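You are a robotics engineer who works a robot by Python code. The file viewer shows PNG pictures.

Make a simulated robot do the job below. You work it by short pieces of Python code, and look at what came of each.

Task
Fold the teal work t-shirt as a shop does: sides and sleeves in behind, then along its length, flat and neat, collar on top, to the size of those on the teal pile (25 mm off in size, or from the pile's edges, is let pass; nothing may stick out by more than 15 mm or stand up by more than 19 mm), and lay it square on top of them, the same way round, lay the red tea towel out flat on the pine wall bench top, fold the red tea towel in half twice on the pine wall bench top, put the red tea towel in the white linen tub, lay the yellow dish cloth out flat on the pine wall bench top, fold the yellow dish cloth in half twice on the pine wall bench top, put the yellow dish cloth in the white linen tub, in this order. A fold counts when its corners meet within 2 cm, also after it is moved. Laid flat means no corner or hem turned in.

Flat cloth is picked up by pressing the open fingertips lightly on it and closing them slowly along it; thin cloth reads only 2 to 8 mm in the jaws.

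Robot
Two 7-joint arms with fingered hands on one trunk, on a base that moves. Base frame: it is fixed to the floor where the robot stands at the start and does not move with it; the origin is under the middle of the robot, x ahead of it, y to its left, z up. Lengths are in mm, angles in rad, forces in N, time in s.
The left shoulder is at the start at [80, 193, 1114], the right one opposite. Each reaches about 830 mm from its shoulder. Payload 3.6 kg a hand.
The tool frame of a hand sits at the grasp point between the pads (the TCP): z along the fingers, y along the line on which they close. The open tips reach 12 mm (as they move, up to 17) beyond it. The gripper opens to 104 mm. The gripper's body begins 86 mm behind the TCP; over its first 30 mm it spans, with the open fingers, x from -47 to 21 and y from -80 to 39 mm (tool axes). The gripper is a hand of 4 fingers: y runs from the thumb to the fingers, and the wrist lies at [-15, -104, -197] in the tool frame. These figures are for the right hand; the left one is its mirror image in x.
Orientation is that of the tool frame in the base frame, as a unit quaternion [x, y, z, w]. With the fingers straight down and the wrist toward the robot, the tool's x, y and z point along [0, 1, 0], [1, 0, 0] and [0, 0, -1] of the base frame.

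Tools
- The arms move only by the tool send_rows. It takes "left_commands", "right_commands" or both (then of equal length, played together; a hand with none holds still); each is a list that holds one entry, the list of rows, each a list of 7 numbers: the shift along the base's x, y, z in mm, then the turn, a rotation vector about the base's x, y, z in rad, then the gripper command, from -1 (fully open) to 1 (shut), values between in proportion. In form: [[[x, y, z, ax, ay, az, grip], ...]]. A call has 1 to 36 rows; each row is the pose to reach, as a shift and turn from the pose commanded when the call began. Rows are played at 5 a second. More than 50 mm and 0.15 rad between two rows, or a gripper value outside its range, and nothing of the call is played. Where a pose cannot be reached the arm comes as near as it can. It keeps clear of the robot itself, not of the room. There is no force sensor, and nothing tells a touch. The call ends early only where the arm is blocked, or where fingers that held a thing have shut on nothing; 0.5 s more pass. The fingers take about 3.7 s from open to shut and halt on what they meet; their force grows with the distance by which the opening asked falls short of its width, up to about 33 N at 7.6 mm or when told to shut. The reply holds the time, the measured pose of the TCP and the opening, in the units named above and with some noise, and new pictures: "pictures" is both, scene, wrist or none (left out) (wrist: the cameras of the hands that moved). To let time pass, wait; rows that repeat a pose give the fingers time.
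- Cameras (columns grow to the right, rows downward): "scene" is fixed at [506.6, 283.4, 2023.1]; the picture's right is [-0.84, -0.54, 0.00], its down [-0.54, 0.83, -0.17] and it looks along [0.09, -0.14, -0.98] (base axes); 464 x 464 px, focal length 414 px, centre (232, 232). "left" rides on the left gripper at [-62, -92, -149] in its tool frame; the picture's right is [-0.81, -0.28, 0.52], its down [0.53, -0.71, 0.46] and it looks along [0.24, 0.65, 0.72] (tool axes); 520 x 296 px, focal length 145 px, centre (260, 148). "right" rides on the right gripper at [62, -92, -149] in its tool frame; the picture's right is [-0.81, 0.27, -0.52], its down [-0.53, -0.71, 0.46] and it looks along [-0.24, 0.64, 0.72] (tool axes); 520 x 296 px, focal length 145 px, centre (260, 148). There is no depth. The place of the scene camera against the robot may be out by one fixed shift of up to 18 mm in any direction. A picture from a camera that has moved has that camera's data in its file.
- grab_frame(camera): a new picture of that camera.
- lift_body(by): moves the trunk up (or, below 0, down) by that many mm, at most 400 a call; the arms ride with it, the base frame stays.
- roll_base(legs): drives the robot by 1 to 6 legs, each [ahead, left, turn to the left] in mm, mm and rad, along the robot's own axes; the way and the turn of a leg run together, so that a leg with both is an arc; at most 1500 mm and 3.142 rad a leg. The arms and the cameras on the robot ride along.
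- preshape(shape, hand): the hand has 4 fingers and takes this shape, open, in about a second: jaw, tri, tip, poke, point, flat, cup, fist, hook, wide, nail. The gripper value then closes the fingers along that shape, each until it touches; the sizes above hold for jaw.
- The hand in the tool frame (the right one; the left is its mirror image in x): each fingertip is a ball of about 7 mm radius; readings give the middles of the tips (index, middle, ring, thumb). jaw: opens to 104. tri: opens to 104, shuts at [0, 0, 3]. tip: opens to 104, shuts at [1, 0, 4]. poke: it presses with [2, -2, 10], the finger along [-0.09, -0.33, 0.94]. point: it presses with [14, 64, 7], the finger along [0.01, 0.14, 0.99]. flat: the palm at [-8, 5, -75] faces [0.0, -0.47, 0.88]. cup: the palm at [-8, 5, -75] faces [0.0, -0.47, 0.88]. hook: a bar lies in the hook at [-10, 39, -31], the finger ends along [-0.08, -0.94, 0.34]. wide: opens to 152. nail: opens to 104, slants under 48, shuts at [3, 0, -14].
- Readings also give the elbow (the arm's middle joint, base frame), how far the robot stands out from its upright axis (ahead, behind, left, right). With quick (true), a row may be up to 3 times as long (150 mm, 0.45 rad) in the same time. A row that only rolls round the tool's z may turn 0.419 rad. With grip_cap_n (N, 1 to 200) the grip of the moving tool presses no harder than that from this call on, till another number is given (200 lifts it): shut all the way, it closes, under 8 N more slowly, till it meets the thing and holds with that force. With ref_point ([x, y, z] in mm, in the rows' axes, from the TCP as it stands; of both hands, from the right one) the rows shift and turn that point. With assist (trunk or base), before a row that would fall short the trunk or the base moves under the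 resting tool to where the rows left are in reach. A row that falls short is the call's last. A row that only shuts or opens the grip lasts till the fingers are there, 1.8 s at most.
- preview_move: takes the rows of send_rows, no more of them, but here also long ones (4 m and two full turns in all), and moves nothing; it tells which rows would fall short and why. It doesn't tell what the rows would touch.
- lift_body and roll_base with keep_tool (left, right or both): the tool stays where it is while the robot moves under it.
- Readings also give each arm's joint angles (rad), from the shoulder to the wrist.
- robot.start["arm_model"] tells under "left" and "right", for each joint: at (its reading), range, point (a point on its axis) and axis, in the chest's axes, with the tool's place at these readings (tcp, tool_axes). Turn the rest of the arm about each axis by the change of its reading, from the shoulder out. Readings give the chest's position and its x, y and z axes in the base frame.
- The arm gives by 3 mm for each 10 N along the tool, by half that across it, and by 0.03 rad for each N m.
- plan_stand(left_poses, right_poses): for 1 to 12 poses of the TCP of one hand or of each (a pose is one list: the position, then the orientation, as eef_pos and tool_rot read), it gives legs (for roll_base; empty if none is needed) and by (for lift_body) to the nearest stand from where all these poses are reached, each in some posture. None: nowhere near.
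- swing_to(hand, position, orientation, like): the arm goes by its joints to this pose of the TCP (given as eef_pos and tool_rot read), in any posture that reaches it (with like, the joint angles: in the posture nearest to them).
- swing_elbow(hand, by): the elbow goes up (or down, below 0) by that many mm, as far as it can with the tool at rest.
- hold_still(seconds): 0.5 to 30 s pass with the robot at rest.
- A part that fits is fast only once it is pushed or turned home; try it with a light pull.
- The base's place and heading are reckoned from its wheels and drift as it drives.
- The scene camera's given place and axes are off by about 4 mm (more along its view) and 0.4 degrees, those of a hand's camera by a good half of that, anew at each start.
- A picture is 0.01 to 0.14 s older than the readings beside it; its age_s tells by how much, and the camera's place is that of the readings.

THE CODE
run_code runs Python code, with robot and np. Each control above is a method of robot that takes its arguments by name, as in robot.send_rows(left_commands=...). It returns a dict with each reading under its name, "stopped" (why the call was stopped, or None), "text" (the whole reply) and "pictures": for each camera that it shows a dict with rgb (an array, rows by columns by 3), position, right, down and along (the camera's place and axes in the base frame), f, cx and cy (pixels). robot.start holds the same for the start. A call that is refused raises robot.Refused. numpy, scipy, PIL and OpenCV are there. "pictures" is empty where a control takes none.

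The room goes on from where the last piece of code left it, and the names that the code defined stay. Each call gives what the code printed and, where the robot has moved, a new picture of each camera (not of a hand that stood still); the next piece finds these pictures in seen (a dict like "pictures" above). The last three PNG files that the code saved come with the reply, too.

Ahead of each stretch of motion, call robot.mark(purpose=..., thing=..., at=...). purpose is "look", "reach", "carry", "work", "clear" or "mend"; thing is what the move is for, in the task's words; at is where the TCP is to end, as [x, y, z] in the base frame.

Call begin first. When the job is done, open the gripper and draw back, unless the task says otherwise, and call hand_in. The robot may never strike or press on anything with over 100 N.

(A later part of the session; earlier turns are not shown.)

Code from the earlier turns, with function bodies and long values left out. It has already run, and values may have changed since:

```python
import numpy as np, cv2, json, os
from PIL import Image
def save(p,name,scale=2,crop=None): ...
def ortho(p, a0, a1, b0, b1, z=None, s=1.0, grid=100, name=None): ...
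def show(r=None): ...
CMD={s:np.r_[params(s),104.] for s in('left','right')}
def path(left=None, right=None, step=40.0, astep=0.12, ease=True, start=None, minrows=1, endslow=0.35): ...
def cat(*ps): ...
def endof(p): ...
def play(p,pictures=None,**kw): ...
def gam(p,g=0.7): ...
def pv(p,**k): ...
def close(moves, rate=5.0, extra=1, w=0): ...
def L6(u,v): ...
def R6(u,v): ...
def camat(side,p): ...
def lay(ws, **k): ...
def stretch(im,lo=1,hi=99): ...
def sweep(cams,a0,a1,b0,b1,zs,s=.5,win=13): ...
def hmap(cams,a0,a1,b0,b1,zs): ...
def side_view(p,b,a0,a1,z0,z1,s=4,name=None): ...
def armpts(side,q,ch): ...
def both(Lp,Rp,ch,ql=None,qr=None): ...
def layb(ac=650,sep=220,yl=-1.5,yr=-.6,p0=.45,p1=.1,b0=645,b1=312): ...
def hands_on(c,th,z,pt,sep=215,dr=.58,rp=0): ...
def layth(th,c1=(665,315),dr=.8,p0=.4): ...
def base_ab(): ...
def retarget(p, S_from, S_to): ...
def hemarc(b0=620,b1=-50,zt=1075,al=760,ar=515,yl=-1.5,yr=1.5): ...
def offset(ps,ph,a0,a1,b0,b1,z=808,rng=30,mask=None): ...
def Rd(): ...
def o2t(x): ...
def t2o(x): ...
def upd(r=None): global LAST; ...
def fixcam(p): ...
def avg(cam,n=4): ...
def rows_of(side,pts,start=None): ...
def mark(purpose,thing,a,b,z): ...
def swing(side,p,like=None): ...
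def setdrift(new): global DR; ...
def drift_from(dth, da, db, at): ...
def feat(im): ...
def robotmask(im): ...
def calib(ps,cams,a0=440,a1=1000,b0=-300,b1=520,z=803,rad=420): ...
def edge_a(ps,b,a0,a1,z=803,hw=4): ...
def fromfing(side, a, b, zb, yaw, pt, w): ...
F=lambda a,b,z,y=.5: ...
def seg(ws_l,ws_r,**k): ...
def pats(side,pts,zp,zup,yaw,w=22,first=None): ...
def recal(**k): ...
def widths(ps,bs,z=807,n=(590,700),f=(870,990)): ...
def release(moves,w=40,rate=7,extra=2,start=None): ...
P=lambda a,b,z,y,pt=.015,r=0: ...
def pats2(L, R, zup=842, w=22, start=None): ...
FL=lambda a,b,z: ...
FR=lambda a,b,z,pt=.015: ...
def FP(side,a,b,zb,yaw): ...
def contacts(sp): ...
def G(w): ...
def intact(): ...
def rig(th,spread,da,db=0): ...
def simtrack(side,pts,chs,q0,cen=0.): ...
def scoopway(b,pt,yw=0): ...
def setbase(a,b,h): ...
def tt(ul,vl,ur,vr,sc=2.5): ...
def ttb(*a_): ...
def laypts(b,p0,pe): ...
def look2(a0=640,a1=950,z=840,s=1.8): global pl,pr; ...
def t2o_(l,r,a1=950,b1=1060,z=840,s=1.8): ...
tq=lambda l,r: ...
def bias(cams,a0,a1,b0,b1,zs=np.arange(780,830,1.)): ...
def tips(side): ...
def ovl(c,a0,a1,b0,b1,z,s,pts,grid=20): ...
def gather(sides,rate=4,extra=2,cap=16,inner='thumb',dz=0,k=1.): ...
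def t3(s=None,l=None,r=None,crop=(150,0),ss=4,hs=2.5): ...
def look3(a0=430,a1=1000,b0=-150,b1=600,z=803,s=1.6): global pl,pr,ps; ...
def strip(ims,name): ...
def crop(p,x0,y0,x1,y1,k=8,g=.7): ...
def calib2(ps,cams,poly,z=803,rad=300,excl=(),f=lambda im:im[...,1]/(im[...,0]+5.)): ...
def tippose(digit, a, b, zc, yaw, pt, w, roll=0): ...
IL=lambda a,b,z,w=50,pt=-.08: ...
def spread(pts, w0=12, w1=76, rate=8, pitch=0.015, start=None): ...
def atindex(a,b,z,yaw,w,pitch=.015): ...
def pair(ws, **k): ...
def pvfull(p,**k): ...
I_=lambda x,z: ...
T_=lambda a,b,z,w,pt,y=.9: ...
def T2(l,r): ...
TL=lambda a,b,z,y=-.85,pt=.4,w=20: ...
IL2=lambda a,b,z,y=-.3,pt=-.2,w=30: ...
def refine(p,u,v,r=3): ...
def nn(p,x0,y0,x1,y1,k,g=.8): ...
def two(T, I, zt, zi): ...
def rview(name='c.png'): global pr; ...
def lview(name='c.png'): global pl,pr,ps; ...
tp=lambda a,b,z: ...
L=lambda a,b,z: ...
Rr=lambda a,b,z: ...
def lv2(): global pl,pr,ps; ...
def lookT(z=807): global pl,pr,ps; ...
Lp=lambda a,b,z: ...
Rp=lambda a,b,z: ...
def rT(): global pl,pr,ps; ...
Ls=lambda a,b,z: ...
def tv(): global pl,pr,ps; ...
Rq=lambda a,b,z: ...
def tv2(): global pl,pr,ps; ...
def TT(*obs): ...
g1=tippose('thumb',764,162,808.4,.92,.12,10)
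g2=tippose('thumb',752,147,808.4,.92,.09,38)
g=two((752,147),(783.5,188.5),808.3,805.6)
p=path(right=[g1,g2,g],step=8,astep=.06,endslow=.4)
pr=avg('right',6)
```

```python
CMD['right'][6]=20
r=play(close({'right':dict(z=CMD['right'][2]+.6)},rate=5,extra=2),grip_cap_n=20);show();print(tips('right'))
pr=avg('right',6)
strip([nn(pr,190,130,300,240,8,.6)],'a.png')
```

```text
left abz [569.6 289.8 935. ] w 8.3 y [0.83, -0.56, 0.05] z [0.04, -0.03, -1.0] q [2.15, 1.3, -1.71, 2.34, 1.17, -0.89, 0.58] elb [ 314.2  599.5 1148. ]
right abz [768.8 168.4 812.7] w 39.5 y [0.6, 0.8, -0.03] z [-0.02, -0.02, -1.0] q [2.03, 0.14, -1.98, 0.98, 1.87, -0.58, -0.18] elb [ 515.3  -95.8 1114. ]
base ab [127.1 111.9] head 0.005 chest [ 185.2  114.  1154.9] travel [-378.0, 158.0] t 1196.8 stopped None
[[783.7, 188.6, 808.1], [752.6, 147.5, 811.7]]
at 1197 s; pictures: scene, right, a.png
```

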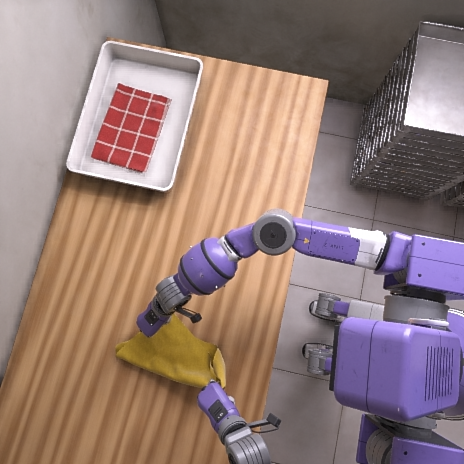

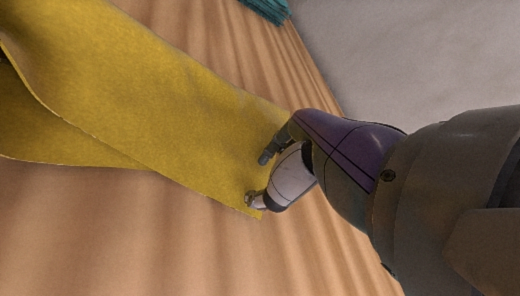

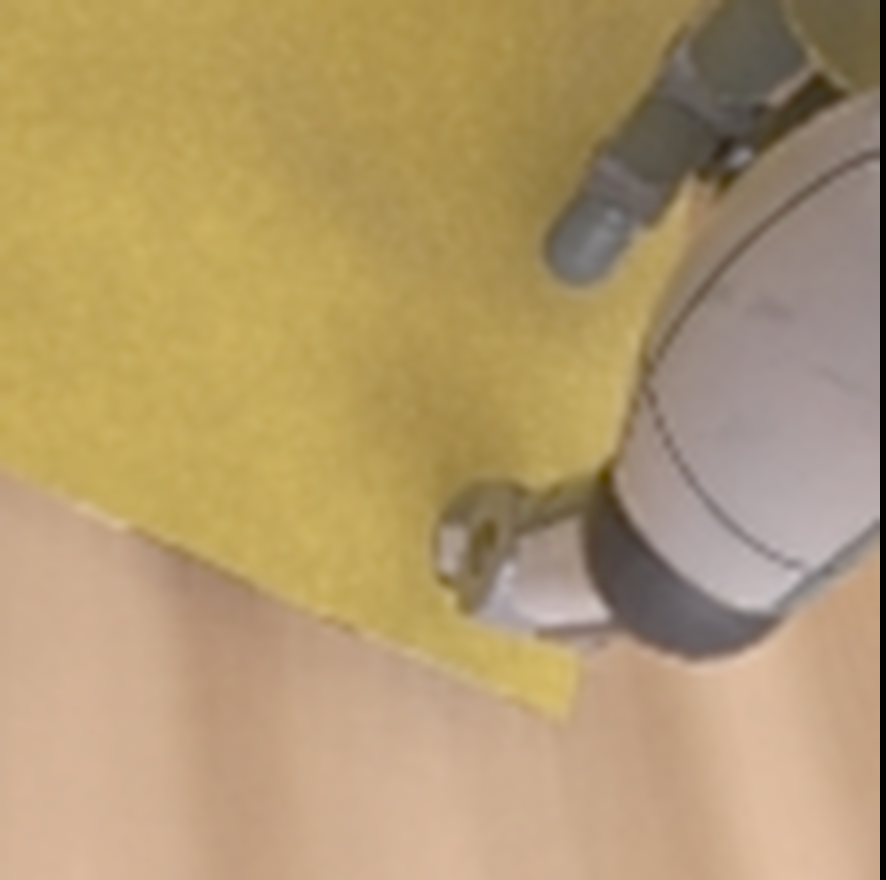

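```python
print(r['text']);print(CMD)
fr=[robot.grab_frame(camera='right') for _ in range(4)]
print([f.get('time_s') for f in fr], [f.get('right_gripper_width') for f in fr])
strip([nn(f['pictures']['right'],220,130,300,240,4,.6) for f in fr],'a.png')
```

```text
time_s: 1196.8
left_eef_pos: [453.3, 435.8, 935.0]
left_tool_rot: [0.817, 0.576, 0.014, 0.02]
left_gripper_width: 8.3
left_shape: tip
left_fingertips: [[-1.0, 7.2, 2.3], [8.7, -2.1, -58.7], [24.5, -4.4, -66.2], [-0.1, -5.9, 1.3]]
left_joint angles: [2.154, 1.295, -1.709, 2.339, 1.169, -0.89, 0.581]
left_elbow: [128.0, 671.0, 1148.0]
right_eef_pos: [676.7, 368.6, 812.7]
right_tool_rot: [0.196, 0.981, -0.013, -0.003]
right_gripper_width: 39.5
right_shape: tip
right_fingertips: [[0.4, 25.2, 3.9], [-8.5, -4.0, -46.9], [-25.0, -6.9, -55.3], [0.3, -26.4, 1.7]]
right_joint angles: [2.028, 0.145, -1.977, 0.977, 1.871, -0.579, -0.183]
right_elbow: [498.0, 49.0, 1114.0]
right joints allow a turn about the tool's z of: [0.0, -0.349]
trunk travel left (down, up): [-378.0, 158.0]
robot x, y, heading: [70.0, 152.0, 0.26]
stands out: [700.0, 260.0, 550.0, 290.0]
chest position: [125.7, 168.7, 1154.9]
chest axes: [[0.8387, 0.2217, -0.4974], [-0.2555, 0.9668, 0.0001], [0.4809, 0.127, 0.8675]]
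{'left': array([570. , 290. , 935. ,  -0.6,   0. ,   0. ,   0. ]), 'right': array([768.3, 168.4, 810.8,   0.9,  -0. ,   0. ,   0. ])}
[None, None, None, None] [None, None, None, None]
at 1199 s; pictures: a.png
```

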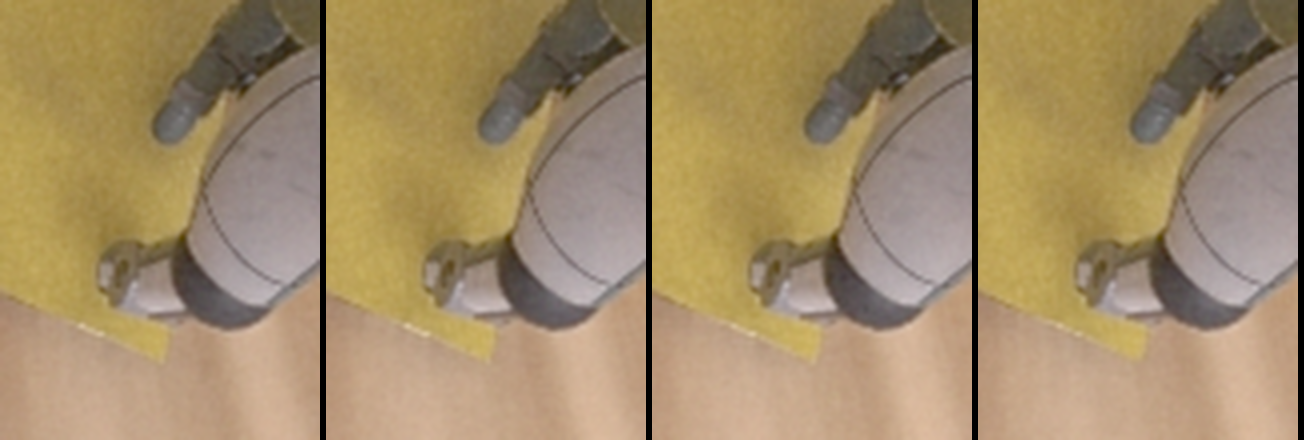

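```python
CMD['right'][6]=40
g=np.array(two((751,146),(784,189.5),808.7,807.0));print(np.round(g,2))
up=g.copy();up[2]+=6;up[6]=46
rows=[up,up,up+[0,0,-2,0,0,0,-2],g+[0,0,1.5,0,0,0,1],g]
e=np.array([np.cos(g[3]),np.sin(g[3])]);n=10
for i in range(1,n+1):
    q=g.copy();q[6]=g[6]*(1-i/n);q[:2]-=e*(g[6]-q[6])/2*.6;rows.append(q)
rows+=[rows[-1]]*2
r=play({'right':np.array(rows)},grip_cap_n=20);show();print(tips('right'))
pr=avg('right',4)
strip([nn(pr,190,130,300,240,8,.6)],'a.png')
```

```text
[768.  168.3 811.1   0.9  -0.    0.   40.6]
left abz [569.8 289.9 934.9] w 8.3 y [0.83, -0.56, 0.05] z [0.04, -0.03, -1.0] q [2.15, 1.3, -1.71, 2.34, 1.17, -0.89, 0.58] elb [ 314.2  599.5 1148. ]
right abz [760.7 158.6 811.5] w 8.3 y [0.61, 0.79, -0.01] z [-0.01, -0.01, -1.0] q [2.04, 0.2, -2.0, 1.08, 1.83, -0.54, -0.12] elb [ 513.6 -114.  1118. ]
base ab [127.1 112. ] head 0.005 chest [ 185.5  114.2 1154.9] travel [-378.0, 158.0] t 1205.0 stopped None
[[764.5, 165.5, 808.1], [756.4, 154.8, 810.4]]
at 1205 s; pictures: scene, right, a.png
```

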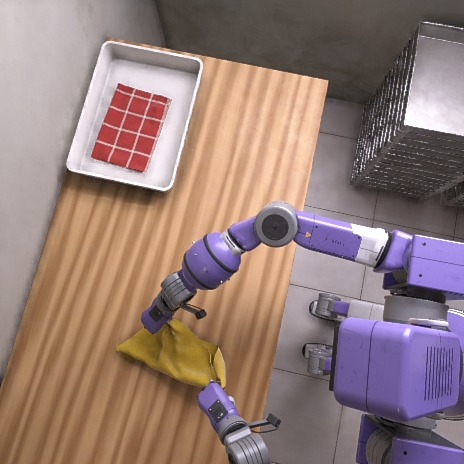

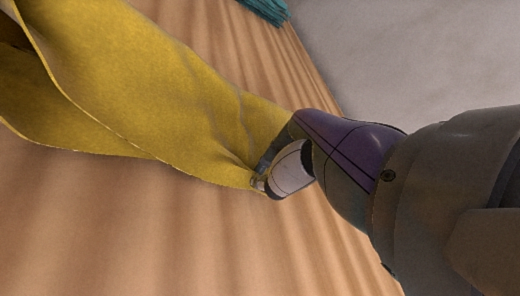

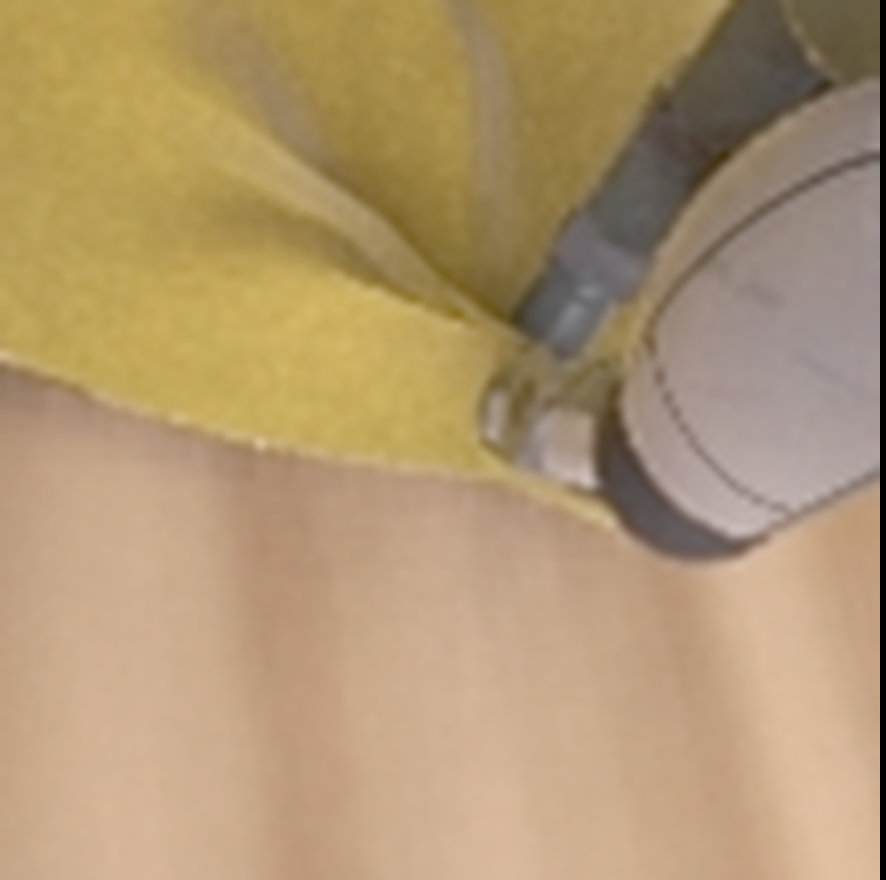

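```python
mark('work','yellow dish cloth',870,40,1165)
p=path(left=[dict(a=600,b=292,z=960,yaw=-.45),dict(a=700,b=295,z=1030,yaw=.1,pitch=.05),dict(a=800,b=298,z=1110,yaw=.6,pitch=.1),dict(a=865,b=300,z=1165,yaw=.85,pitch=.15)],
       right=[dict(a=760,b=140,z=870,yaw=.85,pitch=0),dict(a=770,b=80,z=1000,yaw=.5,pitch=.15),dict(a=815,b=52,z=1110,yaw=.25,pitch=.3),dict(a=865,b=45,z=1165,yaw=.1,pitch=.35)],step=38)
s_=pv(p);print(s_)
if 'every row' in s_:
    play(p);show()
    pl=avg('left',4);pr=avg('right',4);ps=avg('scene',4)
    save(gam(ps,.9),'s.png',2);save(gam(pr,.8),'r.png',2);save(gam(pl,.9),'l.png',2)
```

```text
15 rows: left hand would fall short: row 15 (row 15: the arm is stretched; short by 3.0 mm and 0.0 rad; the last pose is in reach with the trunk moved by 50.0 mm; with assist the robot looks for a place from which the rows are in reach)
at 1205 s; pictures: scene
```

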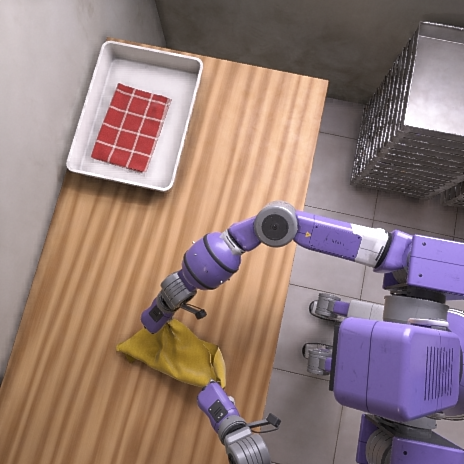

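```python
p=path(left=[dict(a=600,b=292,z=960,yaw=-.45),dict(a=700,b=295,z=1030,yaw=.1,pitch=.1),dict(a=800,b=298,z=1110,yaw=.55,pitch=.25,roll=-.1),dict(a=865,b=300,z=1165,yaw=.75,pitch=.3,roll=-.15)],
       right=[dict(a=760,b=140,z=870,yaw=.85,pitch=0),dict(a=770,b=80,z=1000,yaw=.5,pitch=.15),dict(a=815,b=52,z=1110,yaw=.25,pitch=.3),dict(a=865,b=45,z=1165,yaw=.1,pitch=.35)],step=38)
s_=pv(p);print(s_)
if 'every row' in s_:
    play(p);show()
    pl=avg('left',4);pr=avg('right',4);ps=avg('scene',4)
    save(gam(ps,.9),'s.png',2);save(gam(pr,.8),'r.png',2);save(gam(pl,.9),'l.png',2)
```

```text
15 rows: every row is in reach
left abz [ 864.5  300.4 1165.6] w 6.0 y [0.7, 0.65, 0.29] z [0.31, 0.09, -0.95] q [2.43, 0.34, -1.6, 1.02, 0.9, -1.5, 1.4] elb [ 489.5  384.2 1245. ]
right abz [ 864.8   44.5 1164.8] w 8.1 y [0.94, 0.1, 0.34] z [0.34, 0.03, -0.94] q [2.62, 0.35, -1.95, 1.16, 1.39, -0.86, 0.88] elb [ 470.7 -159.6 1287. ]
base ab [127.1 112. ] head 0.005 chest [ 185.8  114.2 1154.5] travel [-378.0, 158.0] t 1208.5 stopped None
at 1209 s; pictures: scene, right, left, s.png, r.png, l.png
```

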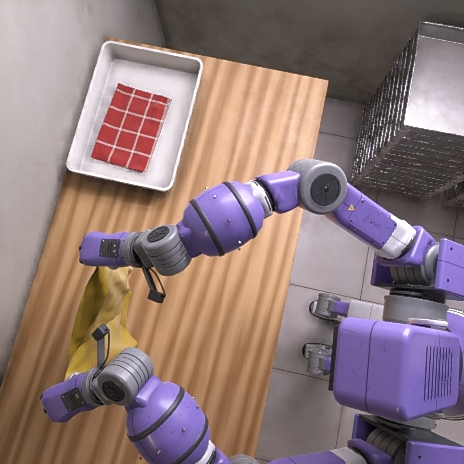

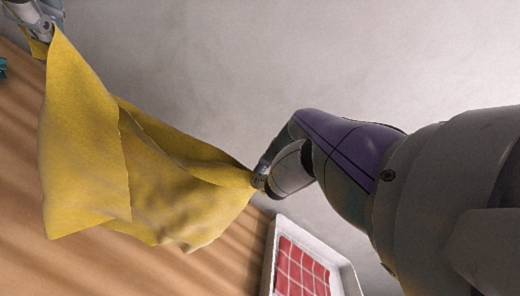

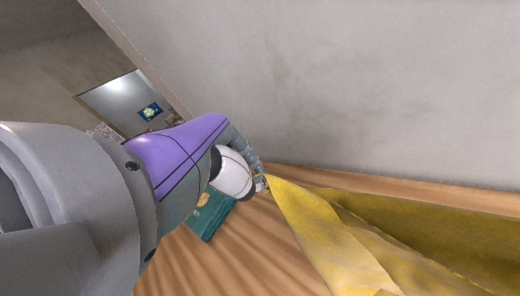

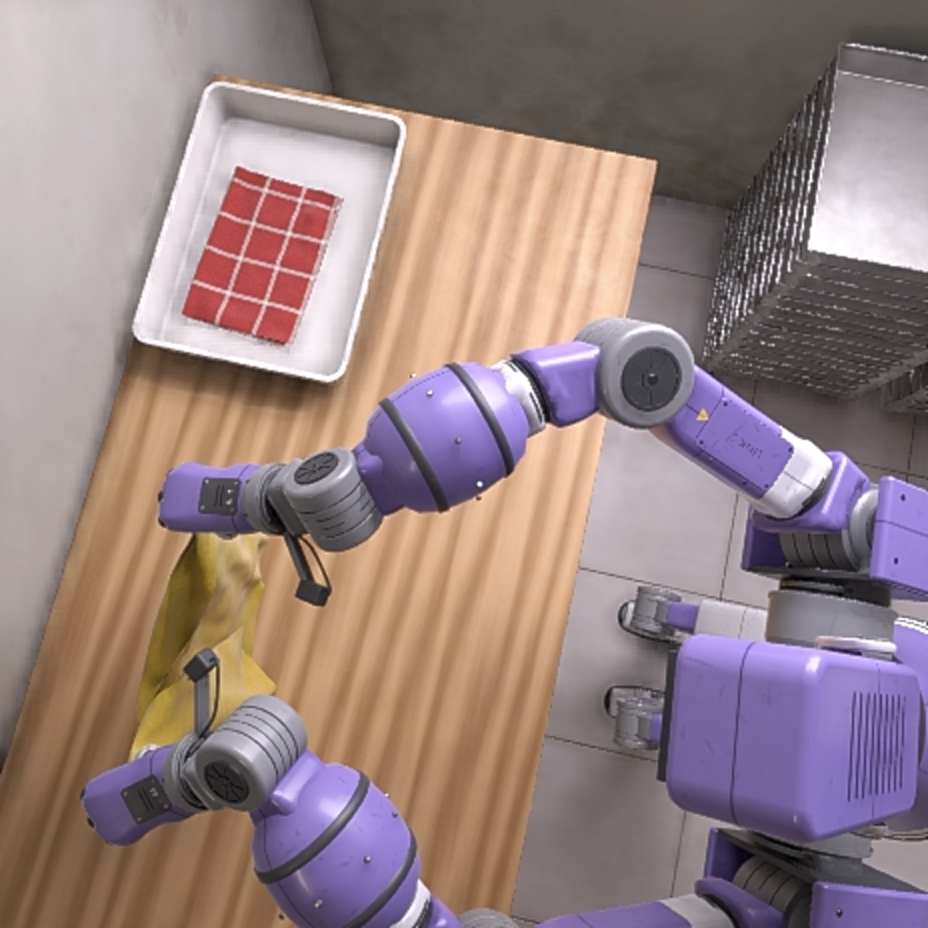

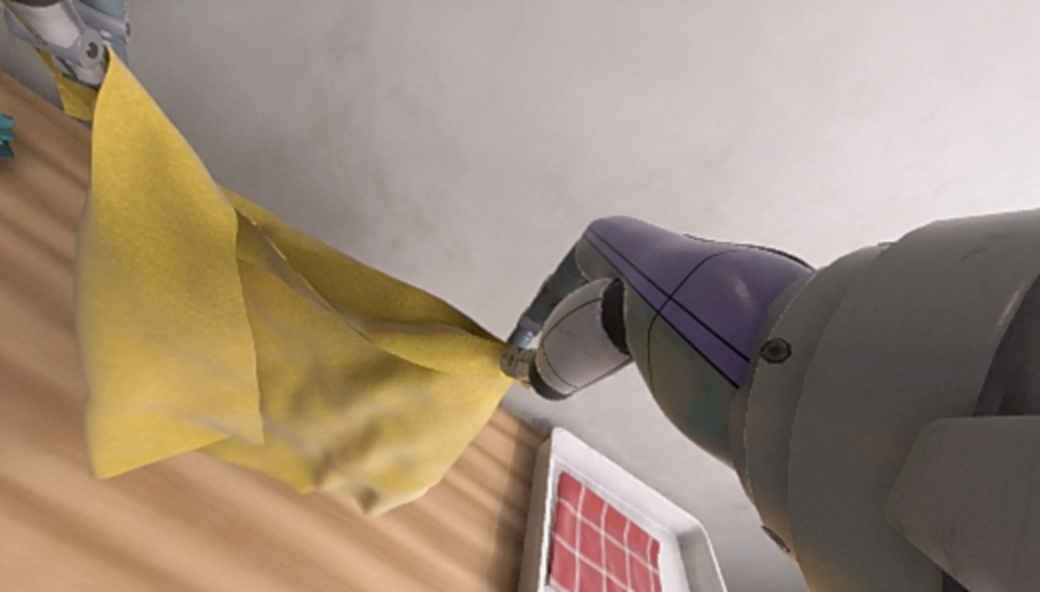

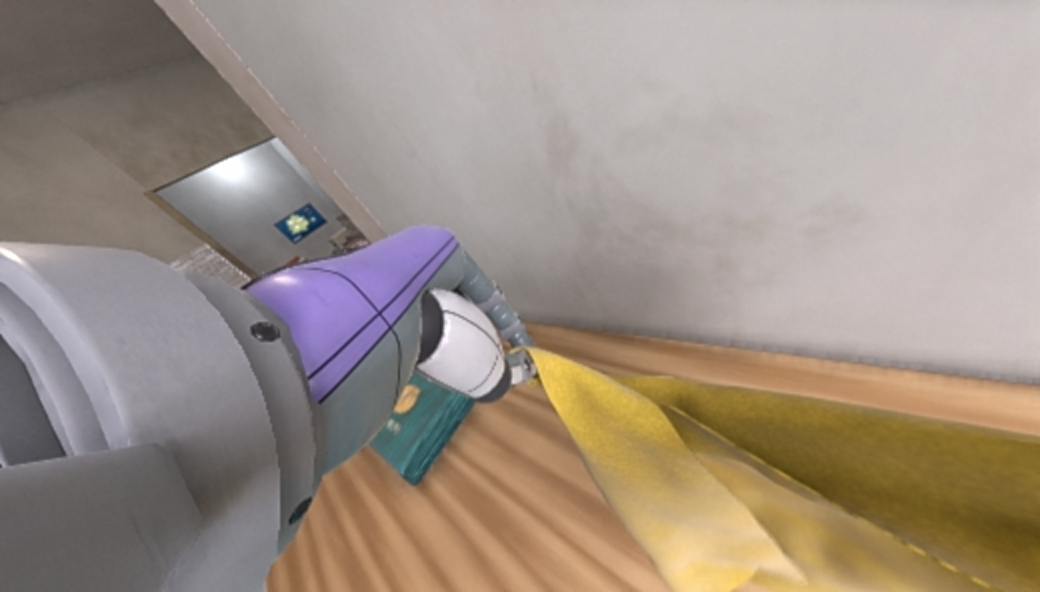

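```python
mark('work','yellow dish cloth',770,310,1165)
p=path(left=[dict(a=820,b=302,z=1165,yaw=-.2,pitch=.3,roll=0),dict(a=785,b=306,z=1165,yaw=-1.0,pitch=.15,roll=.2),dict(a=770,b=310,z=1165,yaw=-1.75,pitch=0,roll=.3)],
       right=[dict(a=840,b=45),dict(a=820,b=45),dict(a=805,b=45,yaw=.15)],step=38,astep=.14)
s_=pv(p);print(s_)
if 'every row' in s_:
    play(p);show()
    pl=avg('left',4);pr=avg('right',4);ps=avg('scene',4)
    Image.fromarray(nn(ps,40,230,220,440,4,.9)).save('s.png');Image.fromarray(nn(pr,0,0,300,296,3.4,.8)).save('r.png');save(gam(pl,.9),'l.png',2)
```

```text
20 rows: every row is in reach
left abz [ 769.9  310.  1165.3] w 5.7 y [-0.18, -0.98, 0.0] z [0.29, -0.05, -0.95] q [2.37, 0.43, -1.17, 0.53, 1.93, -1.77, -1.55] elb [ 483.5  412.7 1236. ]
right abz [ 805.1   44.8 1164.5] w 8.1 y [0.93, 0.15, 0.34] z [0.34, 0.05, -0.94] q [2.68, 0.51, -1.9, 1.5, 1.27, -0.93, 1.03] elb [ 447.2 -206.2 1295. ]
base ab [127.1 111.9] head 0.005 chest [ 185.6  114.  1155.2] travel [-378.0, 158.0] t 1213.4 stopped None
at 1214 s; pictures: scene, right, left, s.png, r.png, l.png
```

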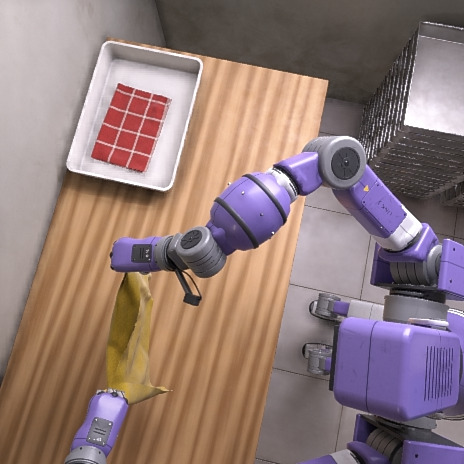

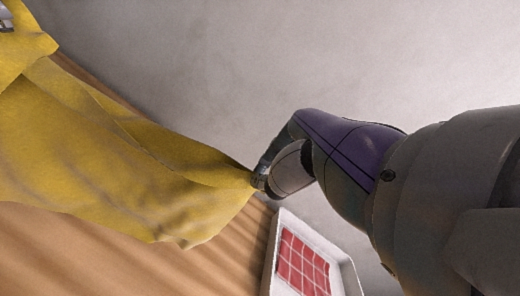

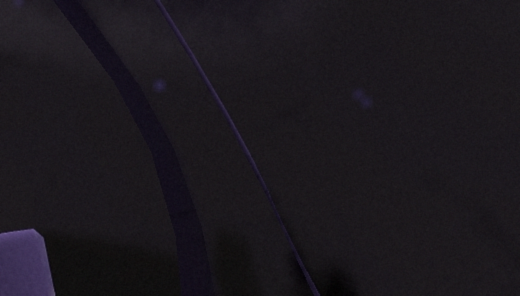

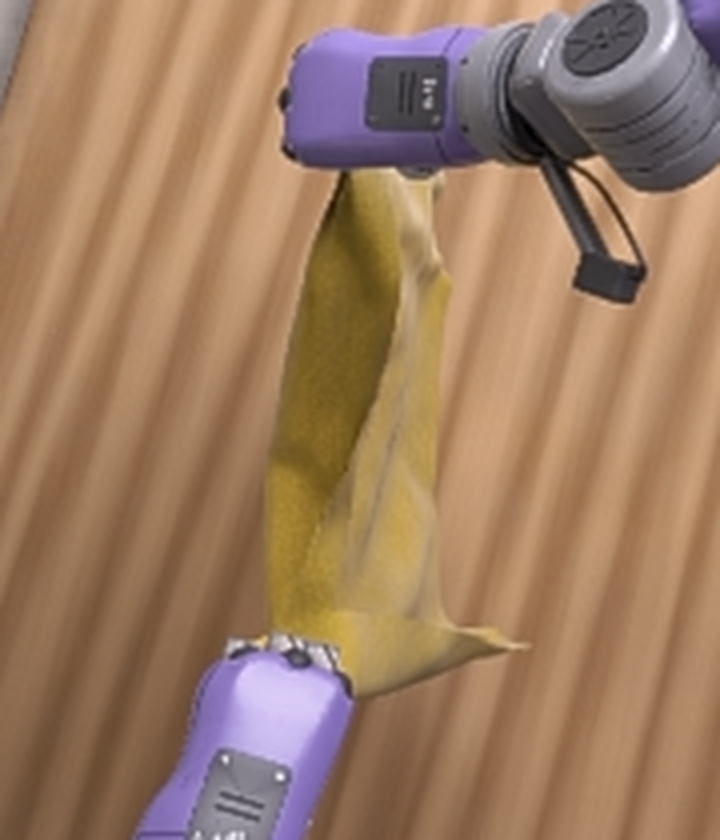

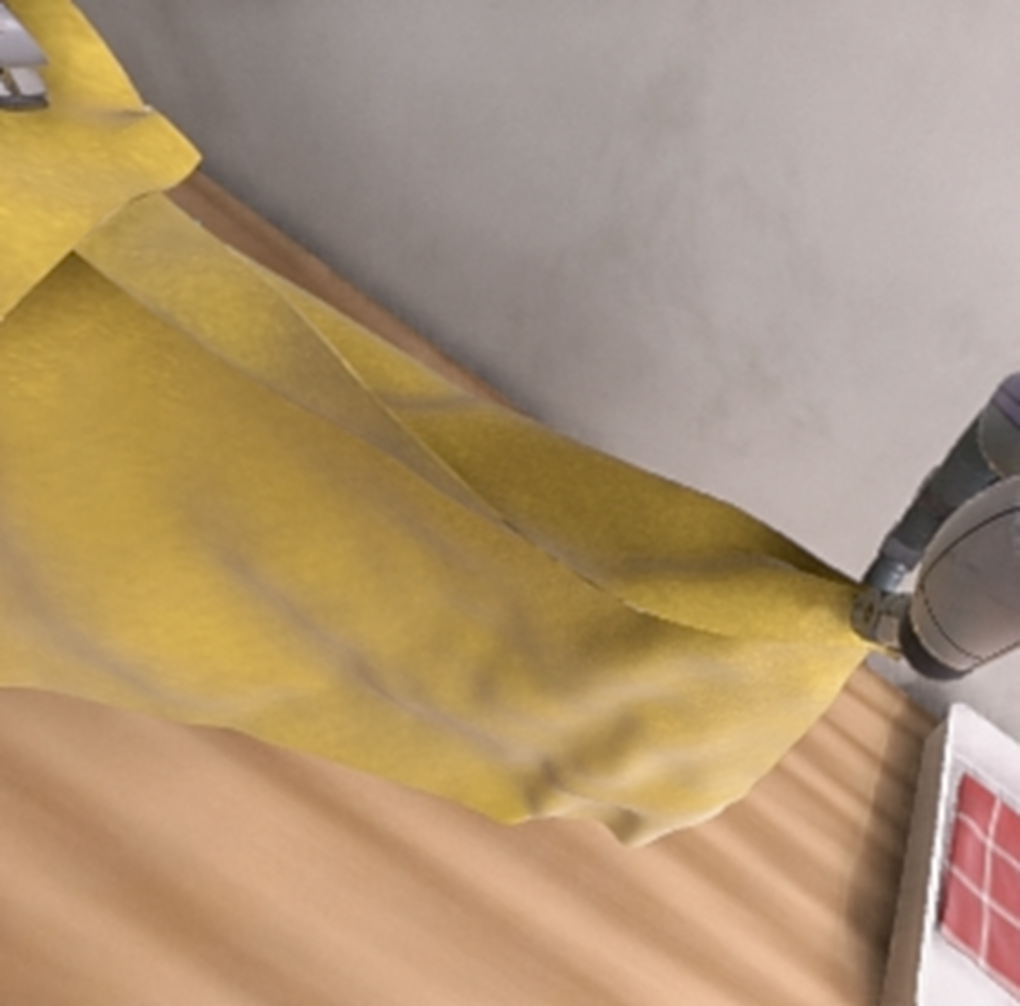

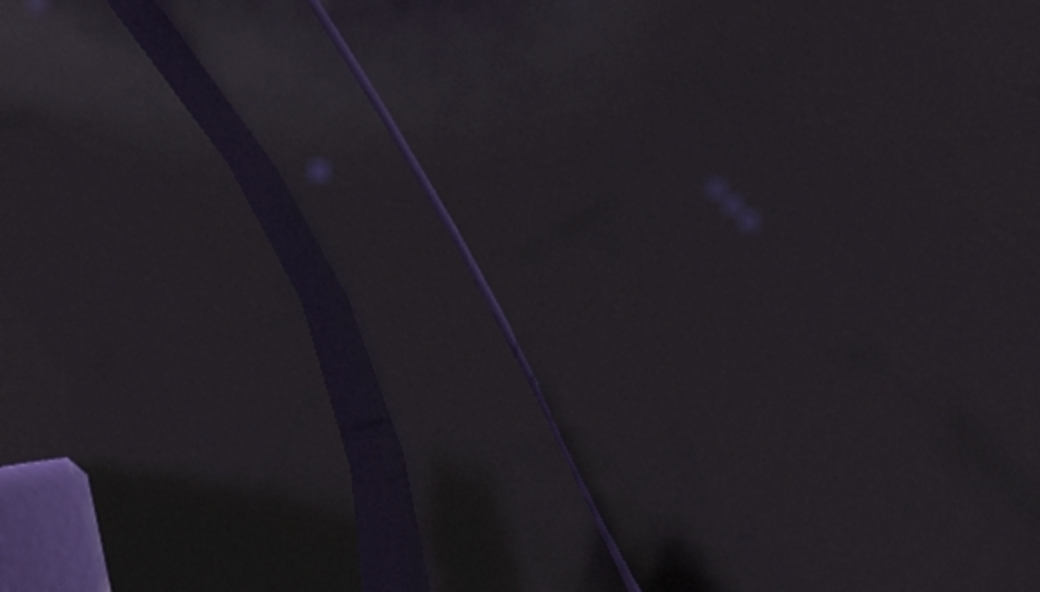

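```python
mark('work','yellow dish cloth',880,20,900)
p=path(left=[dict(a=690,b=345,z=1180,yaw=-1.6,roll=.15),dict(a=625,b=370,z=1160,yaw=-1.55,roll=.1),dict(a=650,b=350,z=1115,yaw=-1.55),dict(a=760,b=315,z=1020,yaw=-1.5),dict(a=880,b=290,z=895,yaw=-1.35,roll=.35)],
       right=[dict(a=715,b=75,z=1180,yaw=.2),dict(a=645,b=95,z=1160,yaw=.25,pitch=.35),dict(a=662,b=75,z=1115),dict(a=765,b=40,z=1020,yaw=.2),dict(a=880,b=15,z=895,yaw=.15,pitch=.4)],step=36)
s_=pv(p);print(s_)
```

```text
18 rows: left hand would fall short: row 17, 18 (row 17: the arm is stretched; short by 20.0 mm and 0.052 rad; the last pose is in reach with the trunk moved by -50.0 mm; with assist the robot looks for a place from which the rows are in r
at 1214 s; pictures: scene
```

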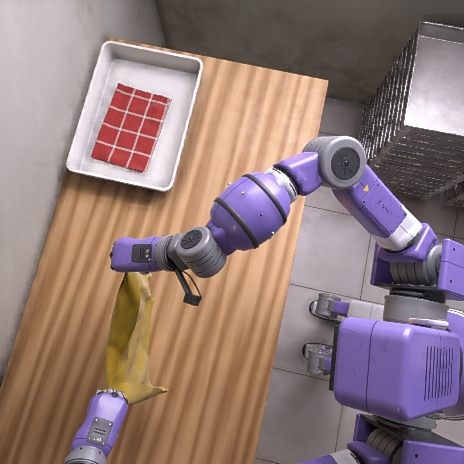

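```python
p=path(left=[dict(a=690,b=345,z=1180,yaw=-1.6,roll=.15),dict(a=625,b=370,z=1160,yaw=-1.55,roll=.1),dict(a=650,b=350,z=1115,yaw=-1.55),dict(a=740,b=318,z=1040,yaw=-1.45),dict(a=825,b=295,z=955,yaw=-1.3,roll=.2,pitch=.1)],
       right=[dict(a=715,b=75,z=1180,yaw=.2),dict(a=645,b=95,z=1160,yaw=.25,pitch=.35),dict(a=662,b=75,z=1115),dict(a=745,b=43,z=1040,yaw=.2),dict(a=825,b=20,z=955,yaw=.15,pitch=.3)],step=36)
s_=pv(p);print(s_)
if 'every row' in s_:
    play(p);show()
    pl=avg('left',4);pr=avg('right',4);ps=avg('scene',4)
    ortho(gam(ps,.9),480,1000,-80,480,z=803,s=1.8,grid=50,name='o.png');save(gam(pr,.8),'r.png',2);save(gam(pl,.9),'l.png',2)
```

```text
15 rows: every row is in reach
left abz [824.7 295.3 955.1] w 5.7 y [0.27, -0.96, 0.1] z [0.22, -0.04, -0.98] q [1.97, 0.54, -1.28, 0.8, 1.94, -1.17, -1.23] elb [ 482.6  444.9 1120. ]
right abz [825.3  19.  953.9] w 8.1 y [0.95, 0.14, 0.29] z [0.29, 0.05, -0.96] q [2.19, 0.59, -1.82, 1.53, 0.78, -0.82, 1.22] elb [ 478.8 -227.8 1165. ]
base ab [127.1 111.9] head 0.005 chest [ 185.6  114.1 1155. ] travel [-378.0, 158.0] t 1217.9 stopped None
at 1218 s; pictures: scene, right, left, o.png, r.png, l.png
```

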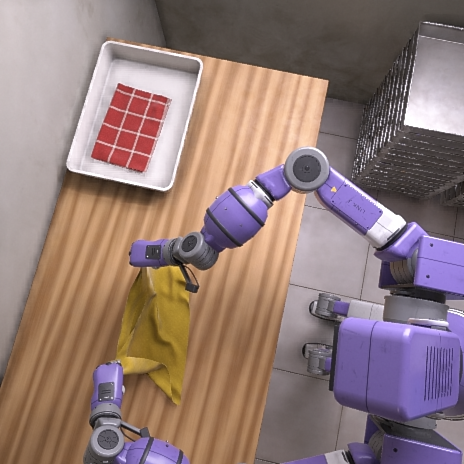

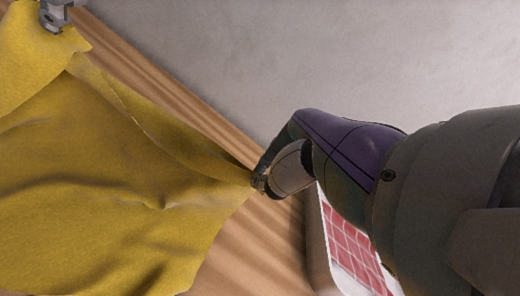

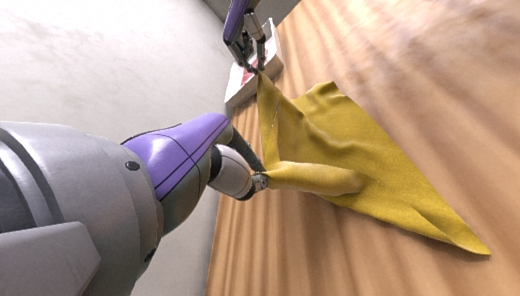

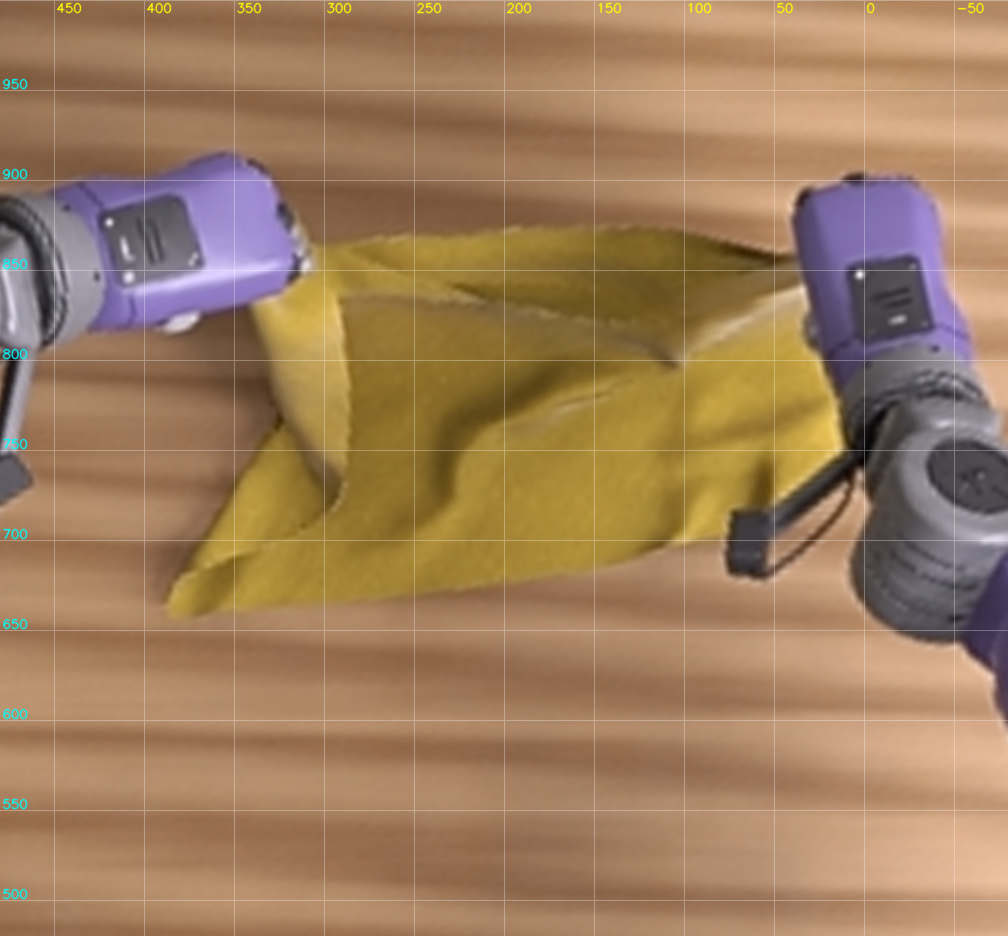

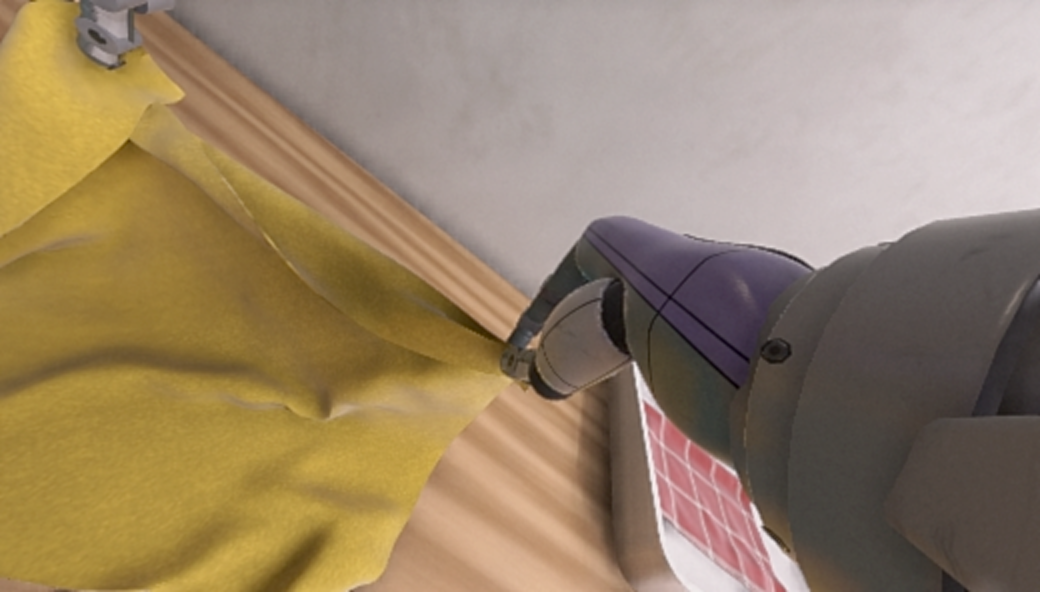

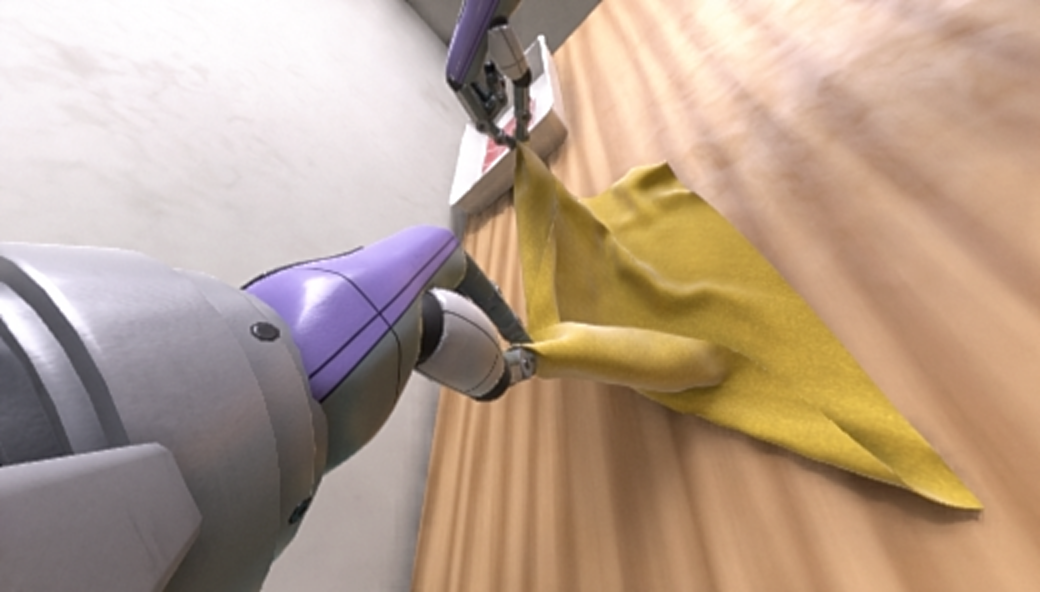

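```python
mark('mend','yellow dish cloth',830,320,825)
p=path(left=[dict(a=835,b=305,z=890,yaw=-1.2,roll=.3,pitch=.15),dict(a=830,b=320,z=828,yaw=-1.1,roll=.35,pitch=.2)],step=30)
p2=release({'left':dict(z=834)},w=34,rate=9,extra=1,start=endof(p))
p3=path(left=[dict(a=822,b=335,z=870,w=36),dict(a=790,b=350,z=905,yaw=-.3,roll=0,pitch=.1)],start=endof(p2),step=30)
q=cat(p,p2,p3);s_=pv(q);print(s_)
if 'every row' in s_:
    play(q);show()
    pl=avg('left',6);pr=avg('right',4);ps=avg('scene',4)
    ortho(gam(ps,.9),600,1000,-20,480,z=803,s=2,grid=50,name='o.png');save(gam(pr,.8),'r.png',2);Image.fromarray(nn(pl,200,60,520,296,4.5,.9)).save('l.png')
```

```text
22 rows: every row is in reach
left abz [790.2 350.1 905.2] w 34.3 y [0.95, -0.29, 0.1] z [0.09, -0.03, -1.0] q [1.91, 0.89, -1.46, 1.46, 1.21, -0.82, 0.38] elb [ 418.3  531.  1108. ]
right abz [825.   19.9 954.4] w 4.9 y [0.95, 0.14, 0.29] z [0.29, 0.05, -0.96] q [2.19, 0.59, -1.82, 1.54, 0.78, -0.83, 1.22] elb [ 478.8 -227.8 1165. ]
base ab [127.1 112. ] head 0.005 chest [ 185.9  114.1 1154.2] travel [-378.0, 158.0] t 1222.9 stopped None
at 1223 s; pictures: scene, right, left, o.png, r.png, l.png
```

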